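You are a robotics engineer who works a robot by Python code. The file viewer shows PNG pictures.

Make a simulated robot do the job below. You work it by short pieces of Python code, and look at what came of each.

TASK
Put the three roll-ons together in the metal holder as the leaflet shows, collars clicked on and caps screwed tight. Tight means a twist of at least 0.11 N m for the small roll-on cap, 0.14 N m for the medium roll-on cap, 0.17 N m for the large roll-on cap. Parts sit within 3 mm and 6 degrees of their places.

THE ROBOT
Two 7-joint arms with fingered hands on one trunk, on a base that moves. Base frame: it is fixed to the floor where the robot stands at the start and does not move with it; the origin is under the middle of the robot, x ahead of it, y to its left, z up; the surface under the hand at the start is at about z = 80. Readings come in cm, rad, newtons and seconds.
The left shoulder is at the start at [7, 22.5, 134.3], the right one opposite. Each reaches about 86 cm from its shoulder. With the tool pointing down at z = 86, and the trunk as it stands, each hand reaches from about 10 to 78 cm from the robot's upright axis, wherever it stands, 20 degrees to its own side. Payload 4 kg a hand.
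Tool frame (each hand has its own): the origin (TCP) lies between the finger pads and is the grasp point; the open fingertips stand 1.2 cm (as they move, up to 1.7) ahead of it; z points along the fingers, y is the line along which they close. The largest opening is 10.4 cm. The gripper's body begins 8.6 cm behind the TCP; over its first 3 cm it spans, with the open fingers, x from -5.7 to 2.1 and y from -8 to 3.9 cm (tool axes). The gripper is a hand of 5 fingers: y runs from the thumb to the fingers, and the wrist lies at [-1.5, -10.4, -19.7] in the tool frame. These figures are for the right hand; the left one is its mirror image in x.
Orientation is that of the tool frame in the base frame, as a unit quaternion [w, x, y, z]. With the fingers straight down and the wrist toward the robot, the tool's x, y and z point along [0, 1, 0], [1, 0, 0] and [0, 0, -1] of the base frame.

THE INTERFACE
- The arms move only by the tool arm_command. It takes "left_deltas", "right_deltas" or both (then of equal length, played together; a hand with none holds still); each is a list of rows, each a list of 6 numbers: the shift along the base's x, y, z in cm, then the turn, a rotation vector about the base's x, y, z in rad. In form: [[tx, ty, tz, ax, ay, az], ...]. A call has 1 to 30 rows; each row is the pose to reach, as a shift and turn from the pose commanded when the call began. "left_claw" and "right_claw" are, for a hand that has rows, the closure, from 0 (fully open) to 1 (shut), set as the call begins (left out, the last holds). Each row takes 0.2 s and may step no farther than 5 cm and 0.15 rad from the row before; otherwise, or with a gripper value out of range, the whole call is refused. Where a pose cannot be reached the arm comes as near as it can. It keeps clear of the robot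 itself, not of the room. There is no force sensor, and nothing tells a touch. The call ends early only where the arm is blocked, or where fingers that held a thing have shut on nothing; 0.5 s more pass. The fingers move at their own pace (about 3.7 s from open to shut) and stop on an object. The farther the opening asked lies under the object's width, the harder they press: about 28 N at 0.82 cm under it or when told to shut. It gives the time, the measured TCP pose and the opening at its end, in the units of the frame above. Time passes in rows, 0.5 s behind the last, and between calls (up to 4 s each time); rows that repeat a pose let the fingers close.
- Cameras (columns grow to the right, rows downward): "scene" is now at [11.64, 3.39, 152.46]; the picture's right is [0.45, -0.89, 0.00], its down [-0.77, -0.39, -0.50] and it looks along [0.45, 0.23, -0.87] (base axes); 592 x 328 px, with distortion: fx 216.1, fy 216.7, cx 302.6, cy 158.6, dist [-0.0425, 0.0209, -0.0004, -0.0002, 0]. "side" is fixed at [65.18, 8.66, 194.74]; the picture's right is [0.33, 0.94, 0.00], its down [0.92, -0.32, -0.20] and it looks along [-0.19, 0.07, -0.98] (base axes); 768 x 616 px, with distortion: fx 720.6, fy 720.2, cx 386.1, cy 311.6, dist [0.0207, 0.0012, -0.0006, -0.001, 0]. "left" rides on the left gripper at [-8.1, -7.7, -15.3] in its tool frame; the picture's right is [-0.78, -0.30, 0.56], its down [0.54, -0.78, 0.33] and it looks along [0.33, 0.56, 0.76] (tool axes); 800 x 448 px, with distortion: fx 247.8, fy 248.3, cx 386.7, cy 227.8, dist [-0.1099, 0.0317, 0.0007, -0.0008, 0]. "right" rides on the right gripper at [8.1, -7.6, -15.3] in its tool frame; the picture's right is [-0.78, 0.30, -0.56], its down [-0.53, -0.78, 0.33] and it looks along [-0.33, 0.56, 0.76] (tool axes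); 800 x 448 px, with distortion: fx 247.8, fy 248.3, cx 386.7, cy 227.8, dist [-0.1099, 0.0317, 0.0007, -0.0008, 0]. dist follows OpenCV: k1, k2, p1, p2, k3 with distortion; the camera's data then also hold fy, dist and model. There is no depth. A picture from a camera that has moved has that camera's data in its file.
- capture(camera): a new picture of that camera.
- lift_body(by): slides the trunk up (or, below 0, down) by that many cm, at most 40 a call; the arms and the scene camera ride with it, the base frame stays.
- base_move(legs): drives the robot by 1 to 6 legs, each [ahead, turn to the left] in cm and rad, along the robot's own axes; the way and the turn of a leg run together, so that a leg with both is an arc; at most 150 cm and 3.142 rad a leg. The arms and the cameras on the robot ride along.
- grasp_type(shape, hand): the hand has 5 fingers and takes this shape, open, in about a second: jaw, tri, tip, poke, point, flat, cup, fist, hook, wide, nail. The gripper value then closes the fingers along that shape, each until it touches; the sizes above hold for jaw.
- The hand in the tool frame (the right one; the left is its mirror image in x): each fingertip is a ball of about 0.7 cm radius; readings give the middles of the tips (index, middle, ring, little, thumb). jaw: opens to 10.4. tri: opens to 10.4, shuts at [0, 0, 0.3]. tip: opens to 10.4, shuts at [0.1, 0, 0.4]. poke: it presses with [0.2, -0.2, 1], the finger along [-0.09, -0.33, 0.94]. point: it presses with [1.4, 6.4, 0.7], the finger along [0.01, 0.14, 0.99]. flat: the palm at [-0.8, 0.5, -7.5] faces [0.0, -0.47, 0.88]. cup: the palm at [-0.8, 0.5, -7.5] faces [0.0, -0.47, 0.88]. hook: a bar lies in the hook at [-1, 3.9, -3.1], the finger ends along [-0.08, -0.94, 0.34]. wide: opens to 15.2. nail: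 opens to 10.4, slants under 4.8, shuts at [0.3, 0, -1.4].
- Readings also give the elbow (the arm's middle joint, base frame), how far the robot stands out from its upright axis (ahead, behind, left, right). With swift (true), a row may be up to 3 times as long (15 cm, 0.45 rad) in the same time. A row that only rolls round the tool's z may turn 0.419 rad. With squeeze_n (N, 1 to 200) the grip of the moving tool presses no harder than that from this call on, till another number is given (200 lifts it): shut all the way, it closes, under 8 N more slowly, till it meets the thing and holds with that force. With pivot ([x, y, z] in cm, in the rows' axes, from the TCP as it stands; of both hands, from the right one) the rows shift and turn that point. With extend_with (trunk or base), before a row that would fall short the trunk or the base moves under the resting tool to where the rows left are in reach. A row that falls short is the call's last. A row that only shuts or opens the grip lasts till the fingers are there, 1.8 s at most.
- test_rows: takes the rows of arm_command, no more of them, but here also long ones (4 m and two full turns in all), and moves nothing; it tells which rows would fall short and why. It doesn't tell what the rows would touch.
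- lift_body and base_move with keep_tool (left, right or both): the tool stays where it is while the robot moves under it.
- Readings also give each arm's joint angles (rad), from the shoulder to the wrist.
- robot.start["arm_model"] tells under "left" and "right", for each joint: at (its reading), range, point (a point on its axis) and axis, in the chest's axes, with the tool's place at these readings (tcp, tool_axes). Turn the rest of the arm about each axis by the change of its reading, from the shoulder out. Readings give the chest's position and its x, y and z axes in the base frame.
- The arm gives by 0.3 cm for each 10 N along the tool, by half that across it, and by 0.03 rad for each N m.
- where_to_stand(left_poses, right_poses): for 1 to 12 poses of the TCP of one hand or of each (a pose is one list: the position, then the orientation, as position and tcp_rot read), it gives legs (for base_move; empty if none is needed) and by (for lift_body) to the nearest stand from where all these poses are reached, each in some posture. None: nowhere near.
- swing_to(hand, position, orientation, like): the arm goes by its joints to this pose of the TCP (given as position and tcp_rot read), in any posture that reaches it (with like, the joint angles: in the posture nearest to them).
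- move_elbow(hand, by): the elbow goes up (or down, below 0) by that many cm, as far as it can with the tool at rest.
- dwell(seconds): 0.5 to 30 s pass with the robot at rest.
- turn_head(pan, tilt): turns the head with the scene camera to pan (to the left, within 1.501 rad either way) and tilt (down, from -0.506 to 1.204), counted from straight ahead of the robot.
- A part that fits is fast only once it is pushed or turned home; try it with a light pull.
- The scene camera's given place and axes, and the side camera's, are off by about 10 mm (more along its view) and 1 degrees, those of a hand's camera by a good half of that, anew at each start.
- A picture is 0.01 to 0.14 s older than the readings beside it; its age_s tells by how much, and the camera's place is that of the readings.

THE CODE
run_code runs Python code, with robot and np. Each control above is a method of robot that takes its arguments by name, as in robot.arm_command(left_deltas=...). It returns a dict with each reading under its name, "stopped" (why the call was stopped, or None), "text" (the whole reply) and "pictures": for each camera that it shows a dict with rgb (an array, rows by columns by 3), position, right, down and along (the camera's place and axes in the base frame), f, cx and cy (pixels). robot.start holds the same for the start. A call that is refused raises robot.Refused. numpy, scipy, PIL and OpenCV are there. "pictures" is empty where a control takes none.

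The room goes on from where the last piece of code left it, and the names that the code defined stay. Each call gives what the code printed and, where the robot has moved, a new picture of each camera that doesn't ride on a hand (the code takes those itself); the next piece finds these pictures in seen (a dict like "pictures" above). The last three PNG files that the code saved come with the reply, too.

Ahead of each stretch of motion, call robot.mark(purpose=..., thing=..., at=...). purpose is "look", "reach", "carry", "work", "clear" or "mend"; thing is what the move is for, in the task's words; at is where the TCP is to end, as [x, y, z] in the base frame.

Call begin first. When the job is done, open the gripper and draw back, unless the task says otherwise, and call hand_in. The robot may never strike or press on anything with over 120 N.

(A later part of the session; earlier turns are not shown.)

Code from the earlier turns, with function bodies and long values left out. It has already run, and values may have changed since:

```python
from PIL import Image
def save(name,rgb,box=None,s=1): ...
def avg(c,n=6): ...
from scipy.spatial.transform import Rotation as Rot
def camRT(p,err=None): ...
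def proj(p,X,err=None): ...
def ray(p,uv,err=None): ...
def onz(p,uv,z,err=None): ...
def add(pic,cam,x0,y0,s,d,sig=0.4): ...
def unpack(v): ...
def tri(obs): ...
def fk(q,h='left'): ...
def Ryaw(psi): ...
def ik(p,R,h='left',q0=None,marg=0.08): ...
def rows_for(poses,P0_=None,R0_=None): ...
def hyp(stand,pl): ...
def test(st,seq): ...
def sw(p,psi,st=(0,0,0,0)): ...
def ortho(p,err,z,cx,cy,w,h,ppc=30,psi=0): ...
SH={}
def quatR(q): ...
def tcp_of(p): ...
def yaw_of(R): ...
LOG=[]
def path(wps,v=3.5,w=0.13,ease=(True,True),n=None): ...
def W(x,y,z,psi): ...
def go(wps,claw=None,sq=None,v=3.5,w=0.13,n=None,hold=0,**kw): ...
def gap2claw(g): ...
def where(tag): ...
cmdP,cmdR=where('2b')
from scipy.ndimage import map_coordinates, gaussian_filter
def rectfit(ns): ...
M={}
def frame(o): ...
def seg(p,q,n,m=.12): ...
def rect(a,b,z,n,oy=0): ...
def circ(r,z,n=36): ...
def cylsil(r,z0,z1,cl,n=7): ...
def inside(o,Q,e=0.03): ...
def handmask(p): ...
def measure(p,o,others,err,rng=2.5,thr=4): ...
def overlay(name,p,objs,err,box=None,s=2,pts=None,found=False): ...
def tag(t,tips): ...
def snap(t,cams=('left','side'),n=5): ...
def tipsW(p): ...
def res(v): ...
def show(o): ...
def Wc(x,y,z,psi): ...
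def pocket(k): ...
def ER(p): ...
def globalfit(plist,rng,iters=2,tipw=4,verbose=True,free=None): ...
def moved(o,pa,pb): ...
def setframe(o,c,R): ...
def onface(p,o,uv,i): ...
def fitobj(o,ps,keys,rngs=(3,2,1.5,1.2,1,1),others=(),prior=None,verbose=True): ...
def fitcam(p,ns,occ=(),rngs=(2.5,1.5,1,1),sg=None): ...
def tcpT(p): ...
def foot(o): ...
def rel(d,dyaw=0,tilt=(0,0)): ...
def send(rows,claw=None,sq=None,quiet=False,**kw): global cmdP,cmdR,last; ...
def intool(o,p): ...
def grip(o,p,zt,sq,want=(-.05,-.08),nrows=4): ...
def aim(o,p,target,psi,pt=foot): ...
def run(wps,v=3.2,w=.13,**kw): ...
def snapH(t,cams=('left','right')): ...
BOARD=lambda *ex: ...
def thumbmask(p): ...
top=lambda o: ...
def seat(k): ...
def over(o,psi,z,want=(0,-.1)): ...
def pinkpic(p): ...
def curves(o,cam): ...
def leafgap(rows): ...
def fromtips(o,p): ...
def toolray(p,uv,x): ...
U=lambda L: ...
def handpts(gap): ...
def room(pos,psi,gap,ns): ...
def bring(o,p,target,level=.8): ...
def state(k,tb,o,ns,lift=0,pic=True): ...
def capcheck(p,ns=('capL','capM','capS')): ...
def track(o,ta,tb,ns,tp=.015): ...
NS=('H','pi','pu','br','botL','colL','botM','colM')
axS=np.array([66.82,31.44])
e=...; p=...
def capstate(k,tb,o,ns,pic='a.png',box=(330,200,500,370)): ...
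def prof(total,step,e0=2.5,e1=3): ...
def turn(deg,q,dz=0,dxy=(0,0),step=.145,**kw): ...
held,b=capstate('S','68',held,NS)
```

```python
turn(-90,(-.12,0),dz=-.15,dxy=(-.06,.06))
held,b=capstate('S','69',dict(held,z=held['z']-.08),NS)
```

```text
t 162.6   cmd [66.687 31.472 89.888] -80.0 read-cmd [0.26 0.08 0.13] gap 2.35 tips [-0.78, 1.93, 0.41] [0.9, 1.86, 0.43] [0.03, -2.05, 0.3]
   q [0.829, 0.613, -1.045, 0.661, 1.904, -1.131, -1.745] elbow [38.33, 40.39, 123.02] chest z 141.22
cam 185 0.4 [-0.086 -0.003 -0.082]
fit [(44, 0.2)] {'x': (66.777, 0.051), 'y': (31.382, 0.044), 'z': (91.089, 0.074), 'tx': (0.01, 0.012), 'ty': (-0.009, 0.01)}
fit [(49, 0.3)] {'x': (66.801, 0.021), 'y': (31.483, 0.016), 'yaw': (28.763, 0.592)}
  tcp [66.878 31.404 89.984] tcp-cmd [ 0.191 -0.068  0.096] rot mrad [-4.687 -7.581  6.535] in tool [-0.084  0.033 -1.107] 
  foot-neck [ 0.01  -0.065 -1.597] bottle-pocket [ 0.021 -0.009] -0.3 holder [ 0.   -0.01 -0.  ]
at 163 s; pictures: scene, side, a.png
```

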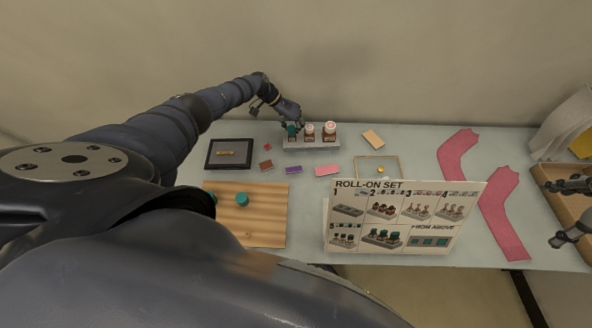

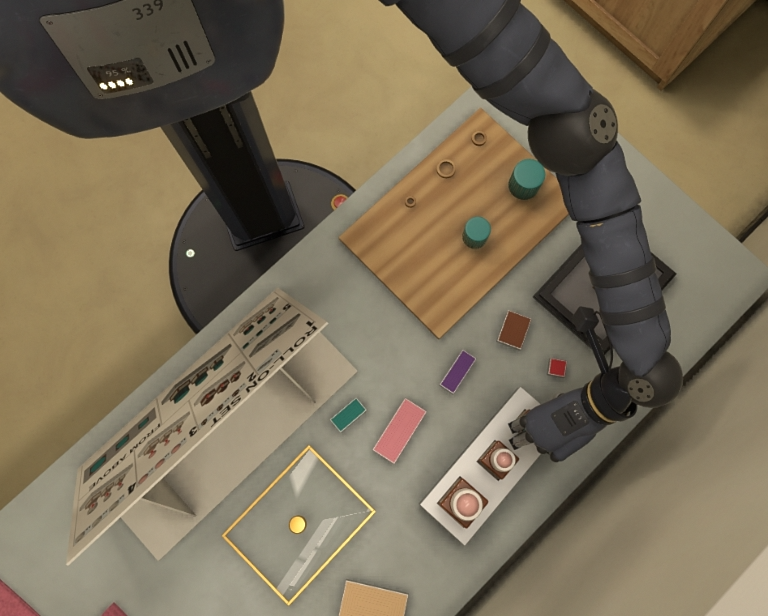

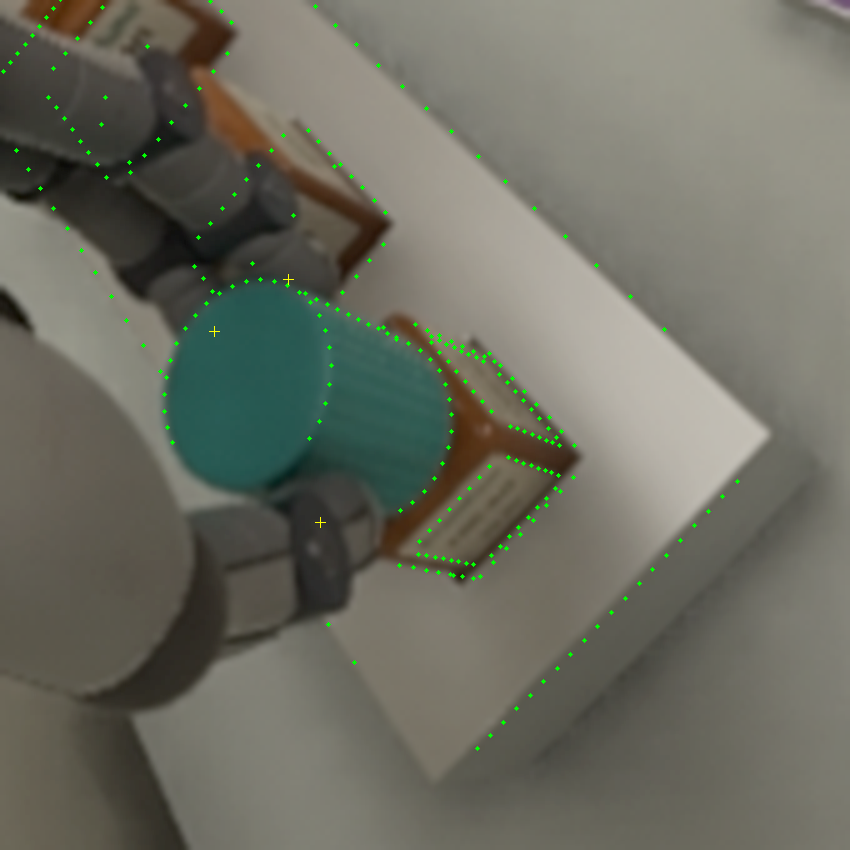

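```python
def rewind(k,o,psi1,gap,ns,step=.145,zt=-.95,offc=(.1,0,0),want=(-.05,-.03)):
    psi0=yaw_of(cmdR);ax=(top(o)+np.r_[pocket(k)[:2],o['z']])/2
    m=min((room(ax+[0,0,zt],a,gap,ns) for a in np.arange(psi0,psi1,5)),key=lambda v:v[1]);print('room',m);assert m[1]>.3
    send([[0]*6],claw=gap2claw(gap),quiet=True)
    snapH('open%d'%len(LOG))
    end=ax-Ryaw(psi1)@np.r_[want,zt]-offc
    tilt=Rot.from_matrix(Ryaw(psi0).T@cmdR).as_rotvec()
    poses=[(cmdP+(end-cmdP)*s,Ryaw(psi0+(psi1-psi0)*s)@Rot.from_rotvec(tilt*(1-s)).as_matrix()) for s in prof(np.radians(psi1-psi0),step)]
    rows=rows_for(poses);t=robot.test_rows(left_deltas=rows)['text'];assert t.startswith('every'),t
    return send(rows)
M['botS']=b
rewind('S',held,95,4.6,['colM','balM'])
held,b=capstate('S','70',held,NS)
```

```text
room ('colM', 0.6)
t 164.1   cmd [66.687 31.472 89.888] -80.0 read-cmd [ 0.18  0.06 -0.03] gap 4.55 tips [-0.87, 2.92, 0.38] [0.87, 3.04, 0.37] [-0.01, -3.26, 0.22]
t 169.1   cmd [66.626 31.463 90.139] 95.0 read-cmd [ 0.21 -0.04 -0.03] gap 4.55 tips [-0.87, 2.92, 0.38] [0.87, 3.04, 0.37] [-0.01, -3.26, 0.22]
   q [0.634, 0.271, -0.654, 0.974, -0.016, -1.693, 2.012] elbow [37.25, 30.14, 116.52] chest z 141.24
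cam 210 0.3 [ 0.008  0.074 -0.043]
fit [(60, 0.2)] {'x': (66.904, 0.052), 'y': (31.377, 0.041), 'z': (91.278, 0.066), 'tx': (-0.008, 0.012), 'ty': (-0.003, 0.013)}
fit [(31, 0.1)] {'x': (66.782, 0.023), 'y': (31.525, 0.017), 'yaw': (27.403, 0.679)}
  tcp [66.743 31.395 90.187] tcp-cmd [ 0.118 -0.068  0.048] rot mrad [ 0.026  1.161 -3.031] in tool [-0.158 -0.031 -1.091] 
  foot-neck [ 0.133 -0.178 -1.408] bottle-pocket [0.003 0.033] -1.6 holder [-0.01 -0.01  0.02]
at 169 s; pictures: scene, side, a.png
```

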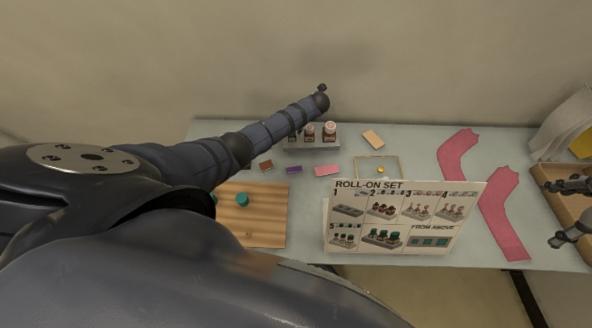

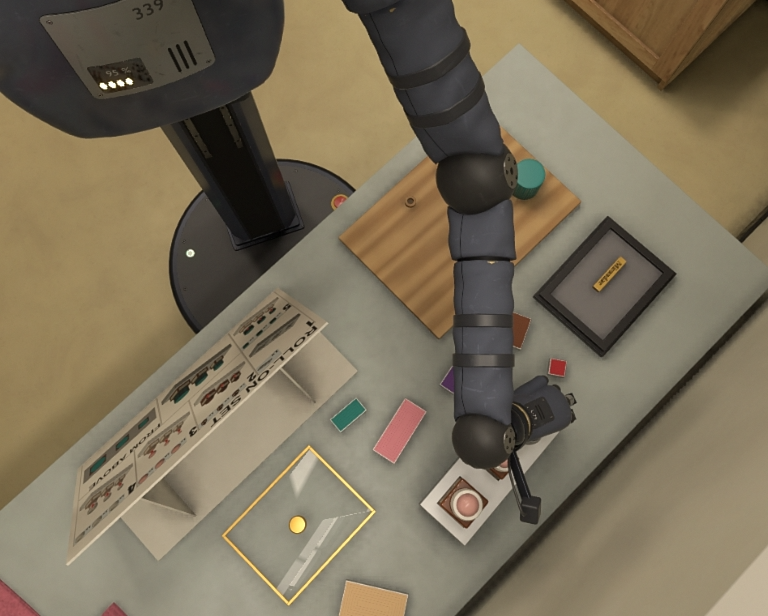

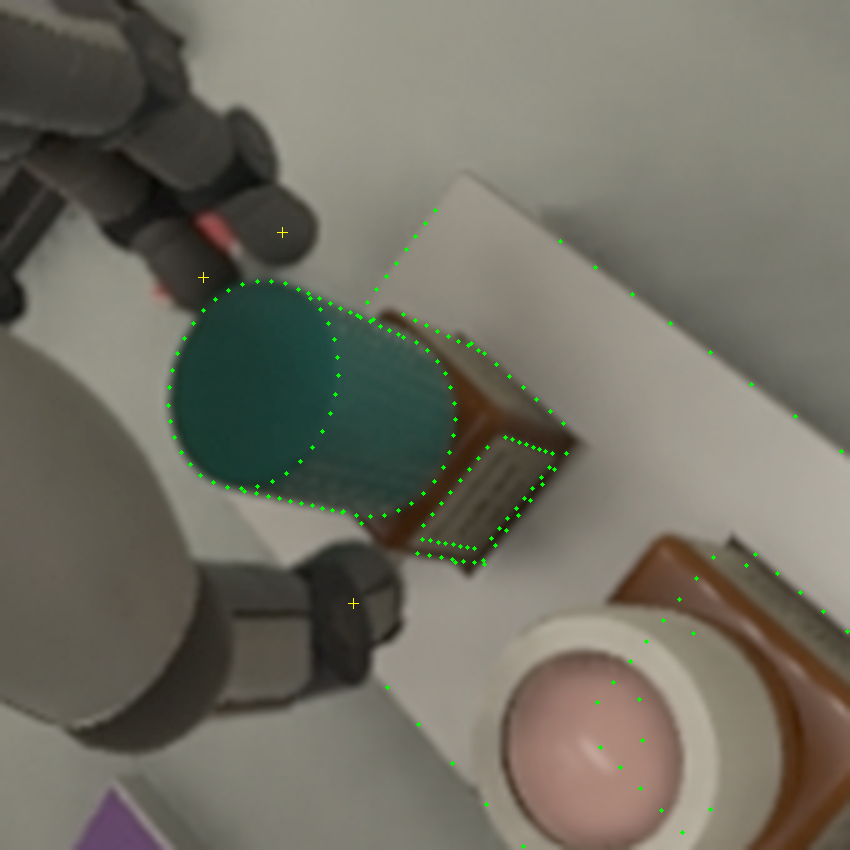

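```python
def coax(k,tb,o,verbose=True):
    p=SH[tb]['left']
    b=fitobj(M['bot'+k],[p],['x','y','yaw'],rngs=(2.5,2,1.5,1,1),others=[M['H'],o],prior=dict(x=.15,y=.15),verbose=False)
    c=fitobj(dict(o,x=b['x'],y=b['y'],tx=0.,ty=0.),[p],['z','ro'],rngs=(2.5,2,1.5,1.5),others=[M['H']],verbose=False)
    if verbose: print(tb,'foot-neck %.2f ro %.3f'%(foot(c)[2]-b['z'],c['ro']),'bottle',(top(b)-pocket(k))[:2],'yaw %.1f'%(b['yaw']-M['H']['yaw']),'in tool',intool(c,p))
    return c,b
for t in['67','68','69','70']: c,b=coax('S',t,dict(held,z=91.15))
held=c;M['botS']=b
```

```text
67 foot-neck -1.56 ro 1.617 bottle [-0.021 -0.035] yaw 0.3 in tool [-0.05   0.106 -0.872]
68 foot-neck -1.62 ro 1.615 bottle [ 0.053 -0.096] yaw -0.6 in tool [-0.108 -0.007 -1.042]
69 foot-neck -1.55 ro 1.591 bottle [ 0.025 -0.004] yaw -0.0 in tool [-0.037 -0.065 -1.159]
70 foot-neck -1.69 ro 1.643 bottle [0.003 0.033] yaw -1.6 in tool [-0.049  0.126 -0.809]
at 169 s; pictures: none, as the robot has not moved
```

```python
def capstate(k,tb,o,ns,pic='a.png',box=(330,200,500,370)):
    p=snapH(tb,('left','right','side'));thumbmask(p)
    for i,base,th in[(0,(320,208),27)]: pass
    fitcam(p,ns,[o]);o,b=coax(k,tb,o)
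    h=fitobj(M['H'],[SH[tb]['side']],['x','y','yaw'],rngs=(3,2,1,1),others=[M['bot'+j] for j in'LMS'],verbose=False)
    T,Rt=tcpT(p);hm=np.round([h[j]-M['H'][j] for j in('x','y','yaw')],2)
    print('   tcp',T,'tcp-cmd',T-cmdP,'rot mrad',1000*Rot.from_matrix(Rt@cmdR.T).as_rotvec(),'holder',hm)
    if pic:
        a=overlay(None,p,[M['H'],b,o],ER(p),box,5,tipsW(p));Image.fromarray((255*(a/255.)**.7).astype(np.uint8)).save(pic)
    M['bot'+k]=b
    return o,b,hm
send([[0]*6],claw=1,sq=18,quiet=True)
held,b,hm=capstate('S','71',held,NS)
turn(-105,(-.07,.02),dz=-.2,dxy=(-.03,.05))
held,b,hm=capstate('S','72',held,NS,pic='b.png')
```

```text
t 170.8   cmd [66.626 31.463 90.139] 95.0 read-cmd [ 0.19 -0.02 -0.07] gap 2.44 tips [-0.86, 1.96, 0.36] [0.86, 1.7, 0.43] [0.01, -2.01, 0.28]
cam 203 0.25 [ 0.005  0.074 -0.051]
71 foot-neck -1.74 ro 1.661 bottle [0.054 0.031] yaw 0.7 in tool [-0.12   0.091 -0.805]
   tcp [66.719 31.423 90.142] tcp-cmd [ 0.094 -0.04   0.002] rot mrad [ 0.049  1.442 -5.033] holder [-0.01 -0.01 -0.02]
t 174.1   cmd [66.656 31.611 89.939] -10.0 read-cmd [0.27 0.26 0.08] gap 2.38 tips [-0.86, 1.96, 0.36] [0.86, 1.7, 0.43] [0.01, -2.01, 0.28]
   q [0.609, 0.85, -1.098, 1.361, 0.686, -0.565, 0.539] elbow [30.73, 45.91, 122.85] chest z 141.21
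cam 427 0.3 [ 0.069  0.006 -0.025]
72 foot-neck -1.82 ro 1.693 bottle [-0.057  0.018] yaw 3.1 in tool [-0.158  0.012 -0.928]
   tcp [66.741 31.67  89.943] tcp-cmd [0.085 0.059 0.004] rot mrad [ 2.874 -3.151  4.119] holder [ 0.   -0.02  0.  ]
at 174 s; pictures: scene, side, a.png, b.png
```

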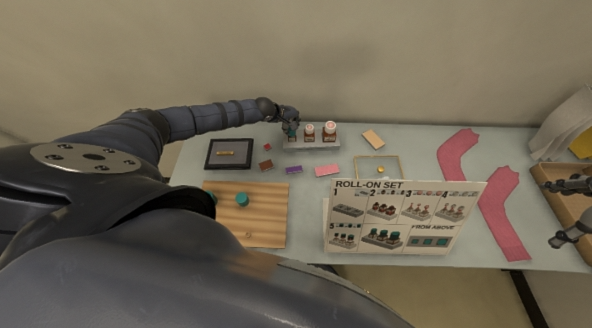

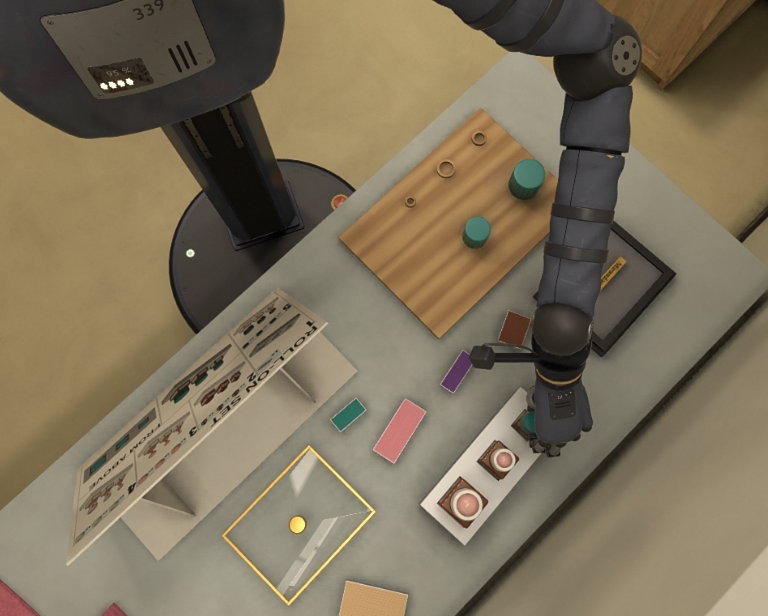

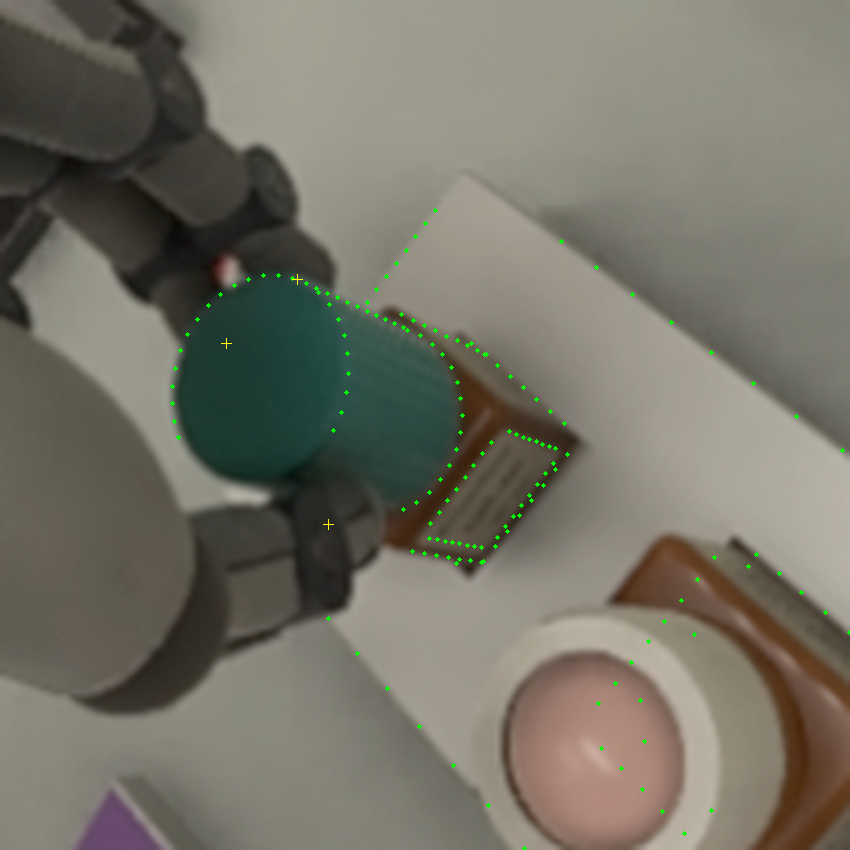

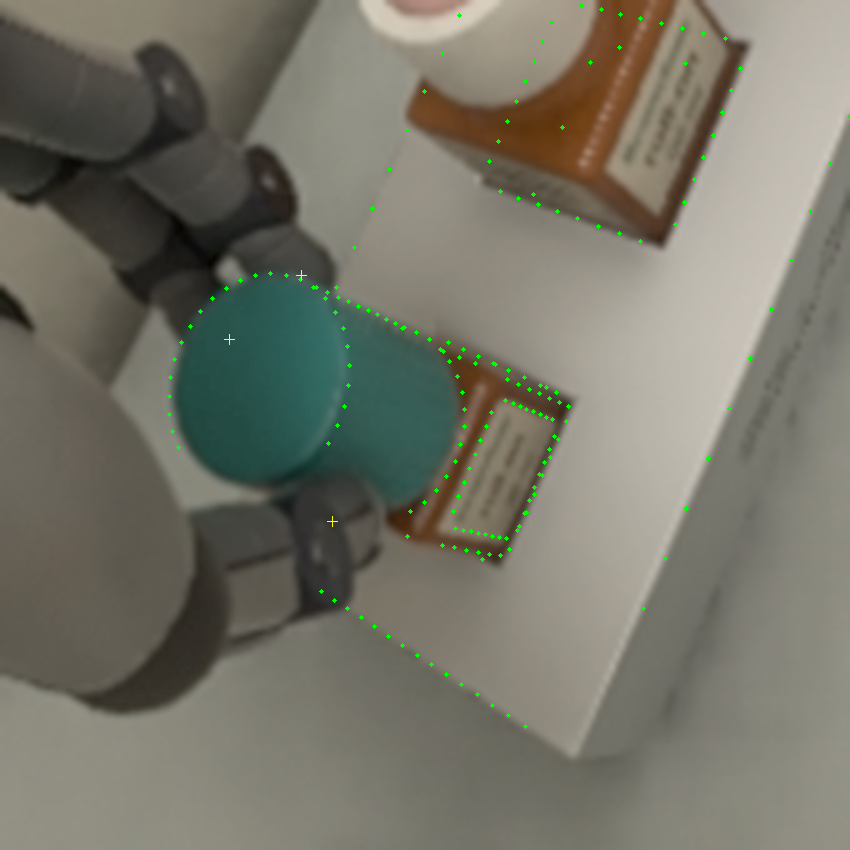

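```python
turn(-35,(-.1,.02),dz=-.08,quiet=True)
held,b,hm=capstate('S','73',dict(held,ro=1.6),NS,pic='a.png')
if abs(hm[2])<.3:
    turn(-35,(-.1,.02),dz=-.03,quiet=True)
    held,b,hm=capstate('S','74',dict(held,ro=1.6),NS,pic='b.png')
```

```text
t 176.0   cmd [66.715 31.594 89.859] -45.0 read-cmd [0.13 0.02 0.06] gap 2.37 tips [-0.78, 2.04, 0.31] [0.86, 1.7, 0.43] [0.01, -2.01, 0.28]
cam 458 0.3 [-0.084  0.002 -0.005]
73 foot-neck -1.80 ro 1.625 bottle [-0.035 -0.053] yaw -1.7 in tool [-0.18  -0.009 -0.996]
   tcp [66.876 31.562 89.889] tcp-cmd [ 0.161 -0.032  0.03 ] rot mrad [1.642 1.508 4.578] holder [-0.   -0.01  0.  ]
t 177.7   cmd [66.753 31.546 89.829] -80.0 read-cmd [ 0.24 -0.08  0.  ] gap 2.41 tips [-0.78, 2.04, 0.31] [0.86, 1.7, 0.43] [0.01, -2.01, 0.28]
cam 266 0.3 [ 0.013 -0.018 -0.054]
74 foot-neck -1.72 ro 1.621 bottle [-0.161  0.014] yaw -1.0 in tool [-0.208 -0.092 -1.106]
   tcp [66.839 31.456 89.86 ] tcp-cmd [ 0.086 -0.09   0.03 ] rot mrad [ 3.312 -0.489  3.057] holder [-0.   -0.01  0.  ]
at 178 s; pictures: scene, side, a.png, b.png
```

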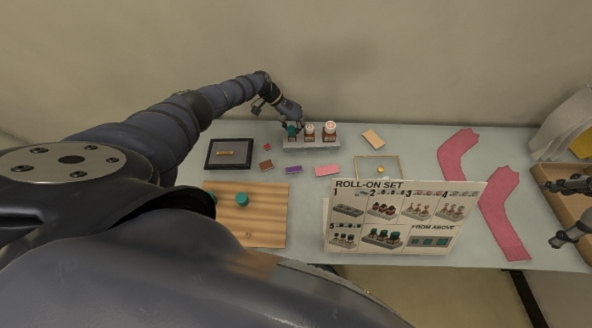

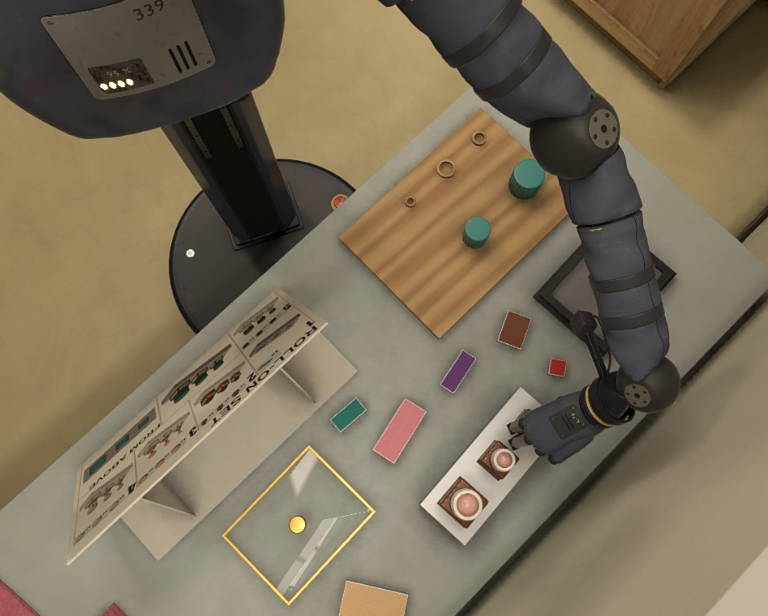

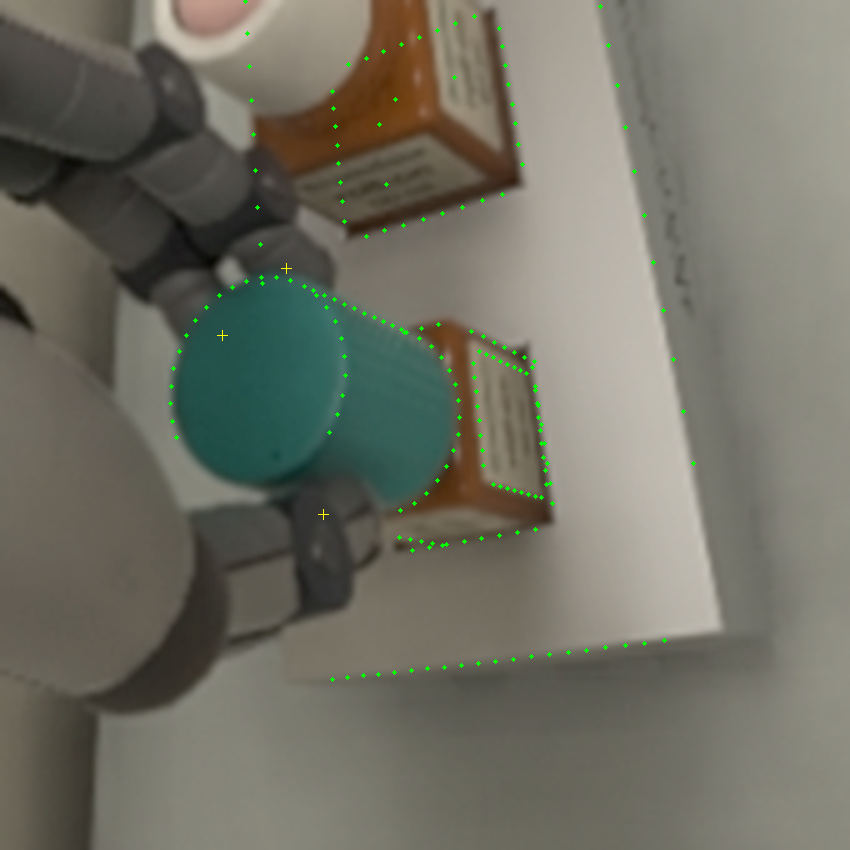

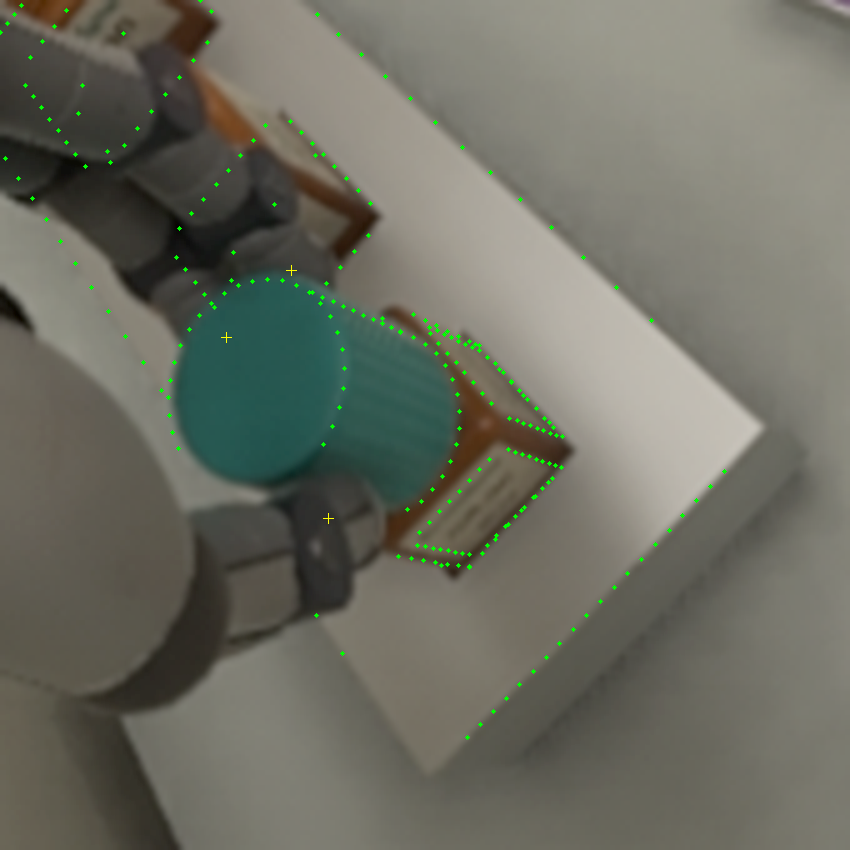

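```python
held=dict(held,ro=1.6,z=90.93)
rewind('S',held,70,4.6,['colM','balM'],want=(-.08,0),zt=-.9)
held,b,hm=capstate('S','75',held,NS,pic=None)
send([[0]*6],claw=1,sq=18,quiet=True)
held,b,hm=capstate('S','76',dict(held,ro=1.6),NS,pic='a.png')
turn(-50,(-.1,.02),dz=-.15,quiet=True)
held,b,hm=capstate('S','77',dict(held,ro=1.6),NS,pic='b.png')
```

```text
room ('colM', 0.67)
t 179.2   cmd [66.753 31.546 89.829] -80.0 read-cmd [ 0.15 -0.09  0.02] gap 4.62 tips [-0.84, 2.98, 0.33] [0.88, 3.02, 0.37] [0.03, -3.09, 0.28]
t 183.7   cmd [66.523 31.526 90.03 ] 70.0 read-cmd [ 0.28 -0.03 -0.08] gap 4.62 tips [-0.84, 2.98, 0.33] [0.88, 3.02, 0.37] [0.03, -3.09, 0.28]
   q [0.565, 0.452, -0.826, 1.223, 0.077, -1.518, 1.798] elbow [34.41, 35.65, 116.45] chest z 141.26
cam 277 0.3 [-0.05   0.011 -0.003]
75 foot-neck -1.89 ro 1.591 bottle [-0.078  0.041] yaw -0.2 in tool [-0.13   0.052 -0.875]
   tcp [66.564 31.525 89.921] tcp-cmd [ 0.04  -0.001 -0.109] rot mrad [-3.68  -1.884  2.08 ] holder [-0.   -0.    0.01]
t 185.4   cmd [66.523 31.526 90.03 ] 70.0 read-cmd [ 0.26  0.   -0.11] gap 2.61 tips [-0.89, 1.97, 0.38] [0.91, 1.77, 0.43] [0.01, -1.99, 0.2]
cam 278 0.3 [-0.042  0.006 -0.003]
76 foot-neck -1.85 ro 1.632 bottle [ 0.101 -0.006] yaw -6.5 in tool [-0.328  0.055 -0.942]
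   tcp [66.554 31.544 89.896] tcp-cmd [ 0.031  0.018 -0.134] rot mrad [-2.426 -1.352  1.038] holder [-0.   -0.01  0.01]
t 187.5   cmd [66.571 31.598 89.88 ] 20.0 read-cmd [0.12 0.04 0.07] gap 2.32 tips [-0.89, 1.97, 0.38] [0.91, 1.77, 0.43] [-0.02, -2.06, 0.34]
cam 409 0.3 [ 0.024 -0.062 -0.052]
77 foot-neck -1.91 ro 1.619 bottle [ 0.078 -0.104] yaw -2.0 in tool [-0.328  0.075 -0.917]
   tcp [66.675 31.673 89.858] tcp-cmd [ 0.104  0.075 -0.022] rot mrad [ 2.709 -0.609 -0.857] holder [ 0.   -0.01 -0.01]
at 187 s; pictures: scene, side, a.png, b.png
```

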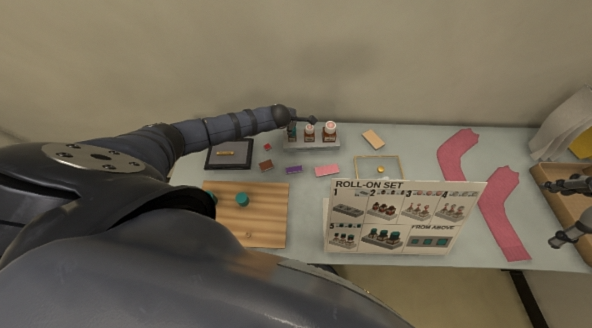

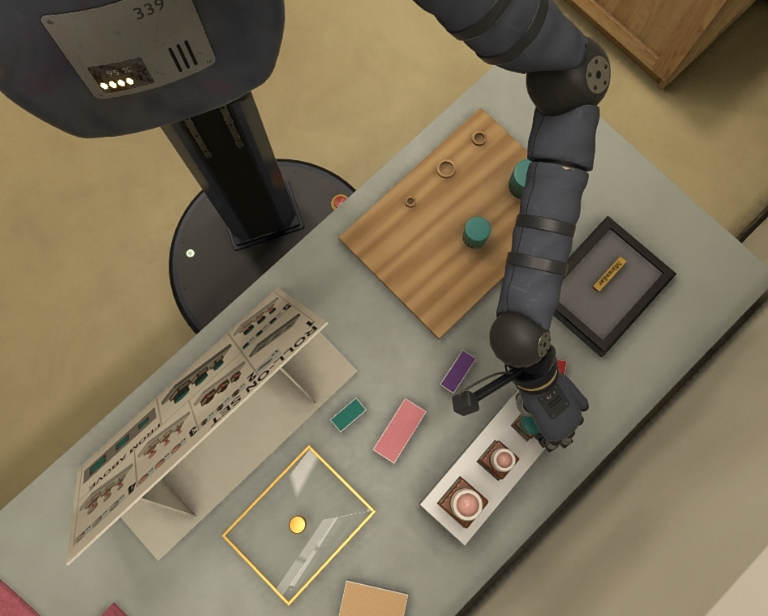

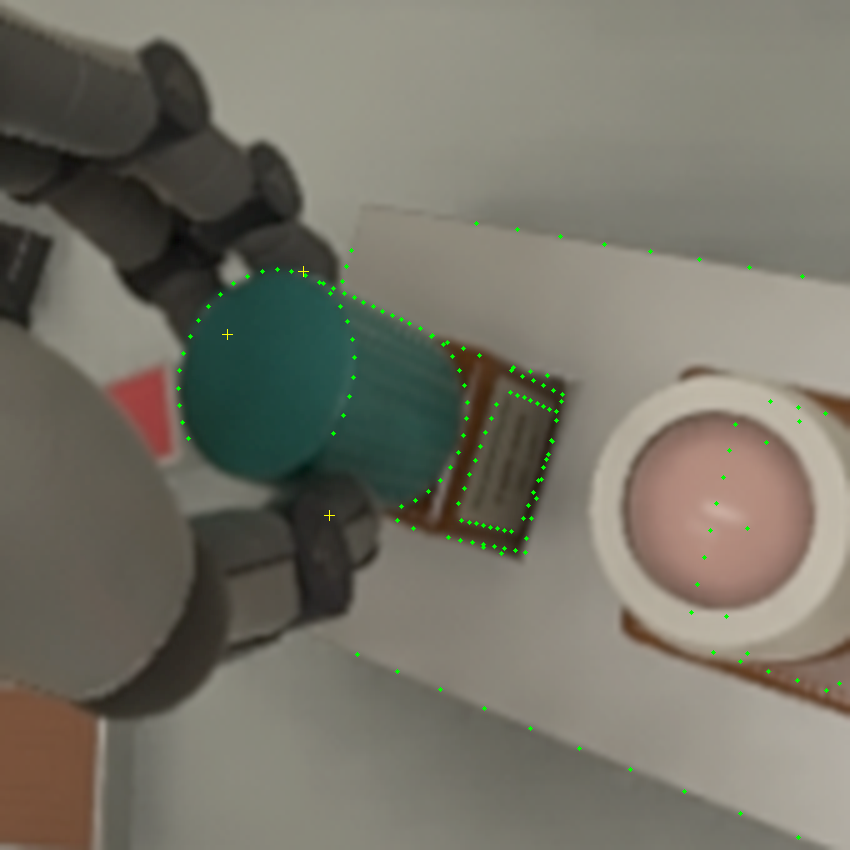

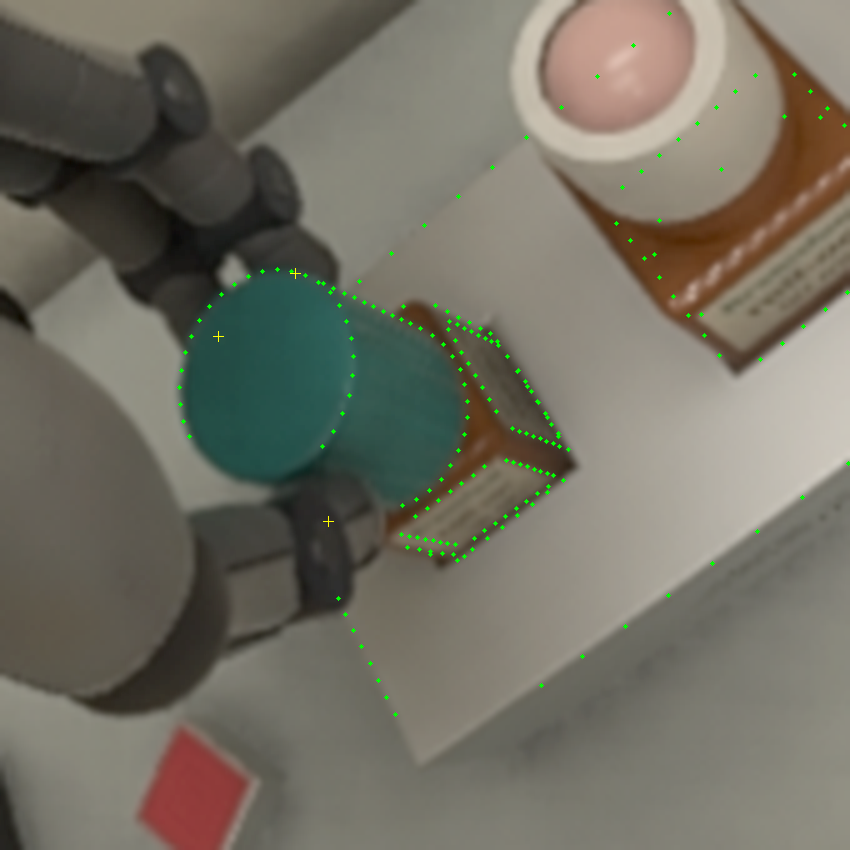

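```python
def unwrap(tb,o):
    p=SH[tb]['left'];o=fitobj(dict(o,tx=0.,ty=0.),[p],['x','y','z','tx','ty'],rngs=(3,2,1.5,1,1),others=[M['H']],prior=dict(x=.2,y=.2,z=.1,tx=.03,ty=.03),verbose=False)
    c,R=frame(o);psi=np.radians(yaw_of(tcpT(p)[1]));a=np.radians(np.arange(-175,-70,.25))+psi;z=np.linspace(-.5,-o['h']+.3,60)
    Q=np.stack([np.broadcast_to(o['ro']*np.cos(a),(60,len(a))),np.broadcast_to(o['ro']*np.sin(a),(60,len(a))),np.broadcast_to(z[:,None],(60,len(a)))],-1)@R.T+c
    uv=proj(p,Q.reshape(-1,3),ER(p)).reshape(60,-1,2);g=map_coordinates(p['rgb'].astype(float).sum(-1),[uv[...,1],uv[...,0]],order=3)
    g=np.log(g+5);g=g-gaussian_filter(g,(0,18));return g
def ribs(ts,o,name='c.png'):
    G=[unwrap(t,o) for t in ts];ang=np.radians(np.arange(-175,-70,.25));sel=slice(170,370)
    for t,g in zip(ts,G):
        v=g.mean(0)[sel]*np.hanning(200);Ns=np.arange(20,80);F=np.array([np.sum(v*np.exp(-1j*n*ang[sel])) for n in Ns]);j=abs(F).argmax();print(t,'N',Ns[j],'amp %.2f'%abs(F[j]),'phase@40',round(np.degrees(np.angle(F[20]))))
    im=np.concatenate([np.r_[np.clip(128+g*900,0,255),np.zeros((3,g.shape[1]))] for g in G]);save(name,im,None,3)
turn(-50,(-.2,.03),dz=-.1,dxy=(-.03,.03),quiet=True)
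held,b,hm=capstate('S','78',dict(held,ro=1.6),NS,pic='a.png')
ribs(['71','72','73','74','76','77','78'],dict(held,ro=1.6,z=90.9,x=66.8,y=31.47))
```

```text
t 189.3   cmd [66.712 31.638 89.78 ] -30.0 read-cmd [0.24 0.18 0.  ] gap 2.32 tips [-0.89, 1.97, 0.38] [0.91, 1.77, 0.43] [-0.02, -2.06, 0.34]
cam 477 0.3 [-0.052 -0.054 -0.055]
78 foot-neck -1.96 ro 1.604 bottle [-0.    -0.131] yaw -2.9 in tool [-0.346  0.076 -0.953]
   tcp [66.883 31.7   89.77 ] tcp-cmd [ 0.171  0.062 -0.01 ] rot mrad [1.399 1.753 4.624] holder [-0.   -0.01  0.  ]
71 N 31 amp 1.01 phase@40 -9
72 N 29 amp 0.55 phase@40 -47
73 N 30 amp 1.04 phase@40 -79
74 N 30 amp 1.39 phase@40 -61
76 N 27 amp 1.81 phase@40 15
77 N 26 amp 0.65 phase@40 79
78 N 28 amp 0.92 phase@40 178
at 189 s; pictures: scene, side, a.png, c.png
```

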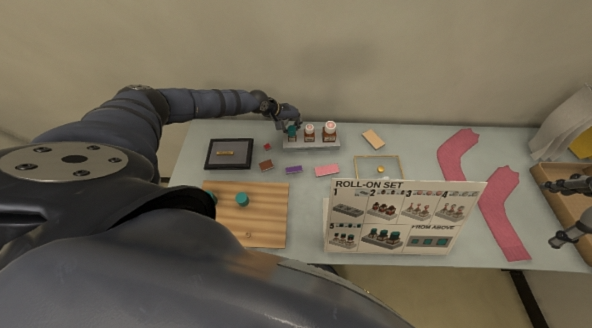

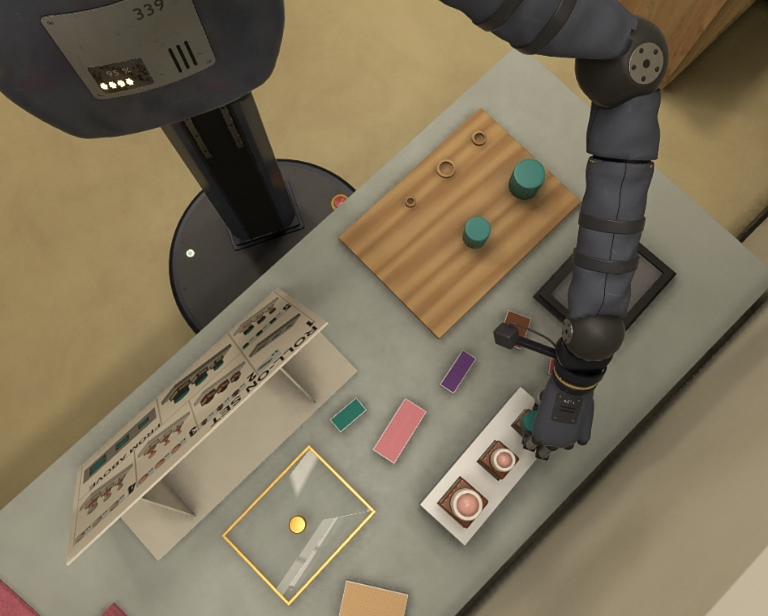

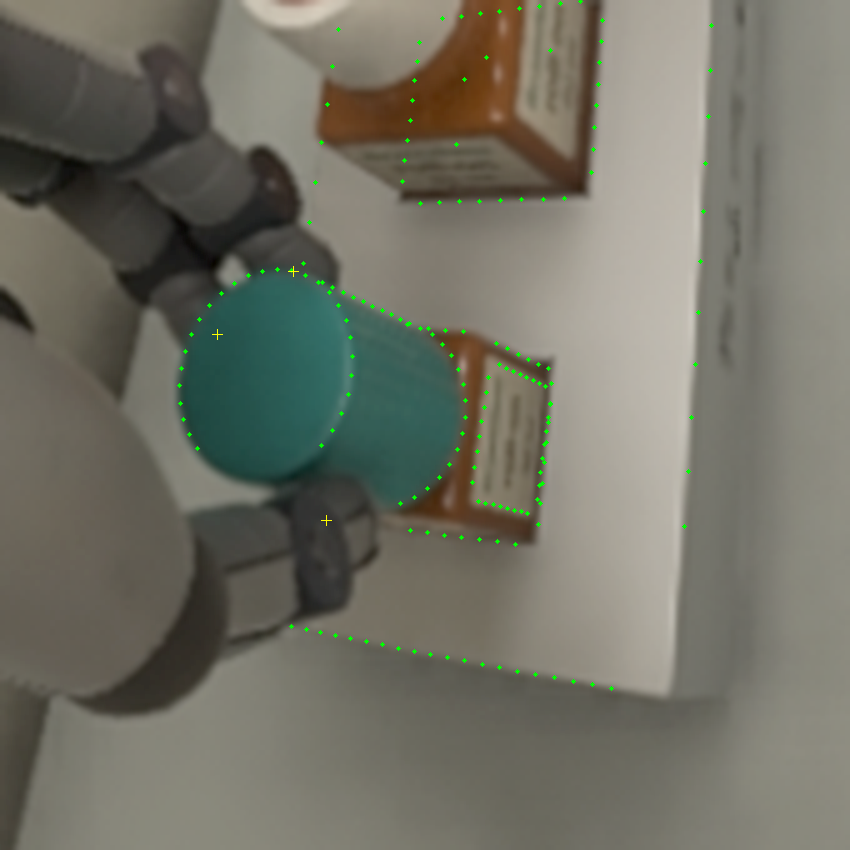

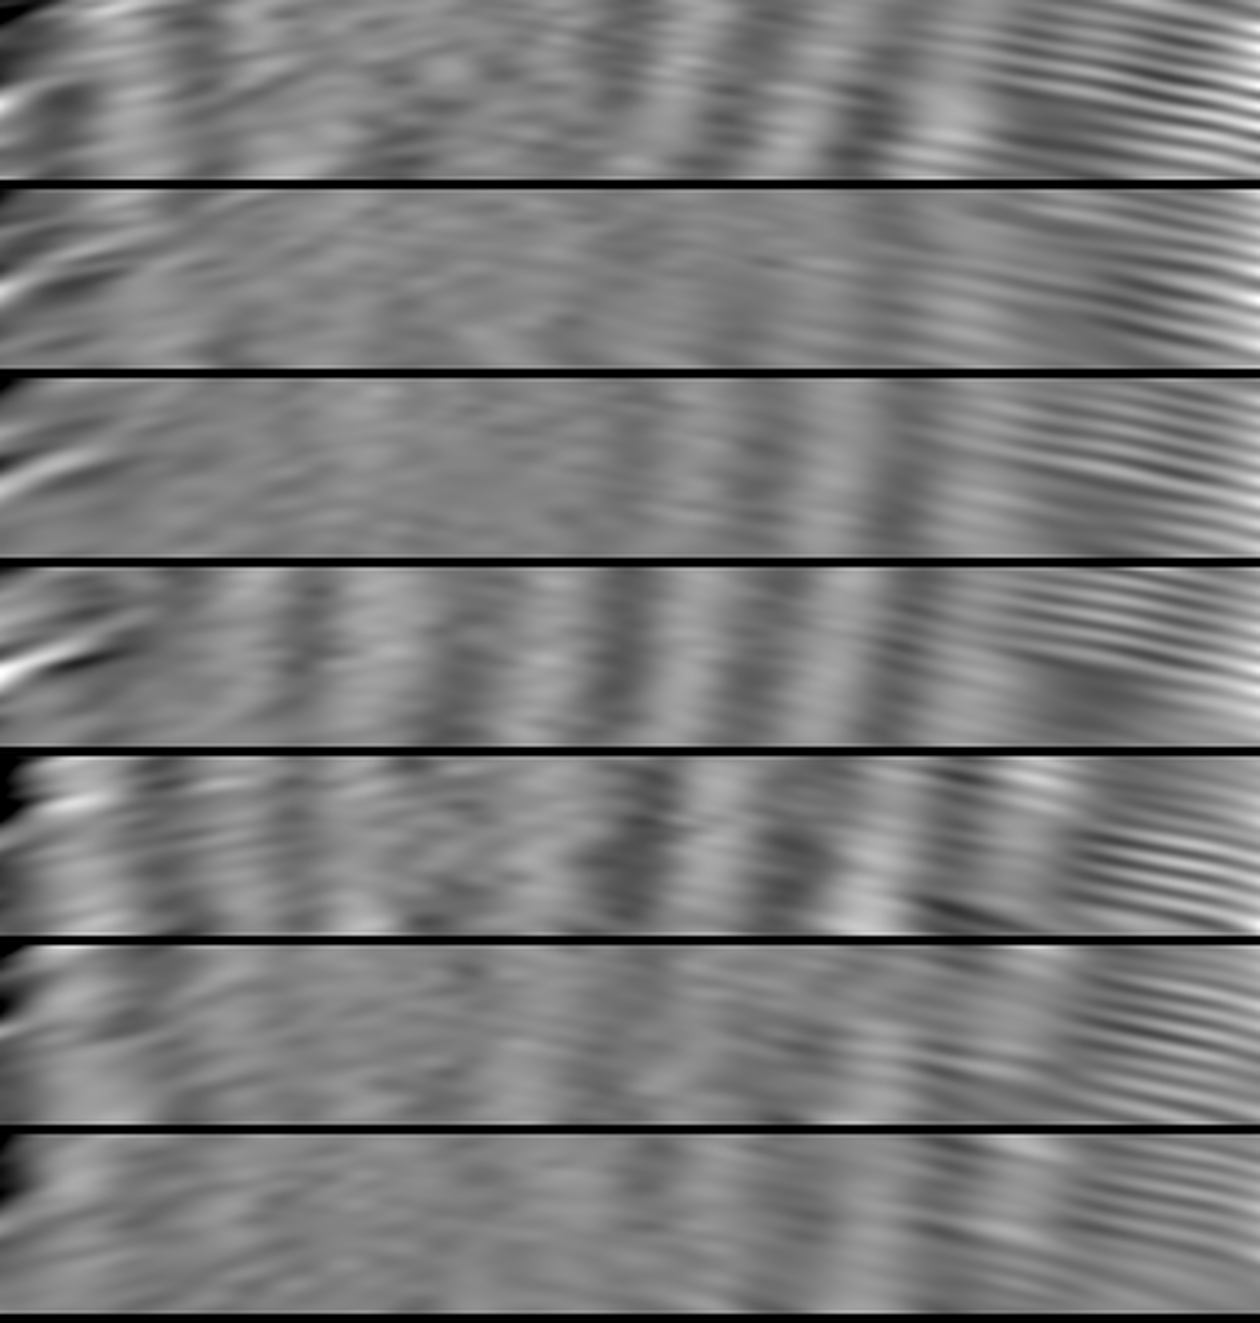

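```python
turn(-50,(-.25,.05),dz=-.1,dxy=(-.03,.03),quiet=True)
held,b,hm=capstate('S','79',dict(held,ro=1.6),NS,pic='a.png')
ribs(['76','77','78','79'],dict(held,ro=1.6,z=90.8,x=66.8,y=31.47))
im=np.concatenate([SH[t]['left']['rgb'][230:340,350:460] for t in('69','74','79')],1);save('b.png',255*(im/255.)**.7,None,5)
```

```text
t 191.2   cmd [66.838 31.52  89.68 ] -80.0 read-cmd [ 0.19 -0.02  0.11] gap 2.31 tips [-0.89, 1.97, 0.38] [0.78, 1.7, 0.41] [-0.02, -2.06, 0.34]
cam 260 0.3 [-0.083 -0.009 -0.093]
79 foot-neck -2.03 ro 1.659 bottle [-0.073 -0.093] yaw -1.9 in tool [-0.27   0.022 -0.936]
   tcp [66.972 31.466 89.721] tcp-cmd [ 0.134 -0.054  0.041] rot mrad [-4.095 -4.131  6.644] holder [-0.   -0.01  0.01]
76 N 27 amp 1.79 phase@40 7
77 N 25 amp 0.64 phase@40 80
78 N 28 amp 0.91 phase@40 177
79 N 28 amp 1.44 phase@40 -63
at 191 s; pictures: scene, side, a.png, c.png, b.png
```

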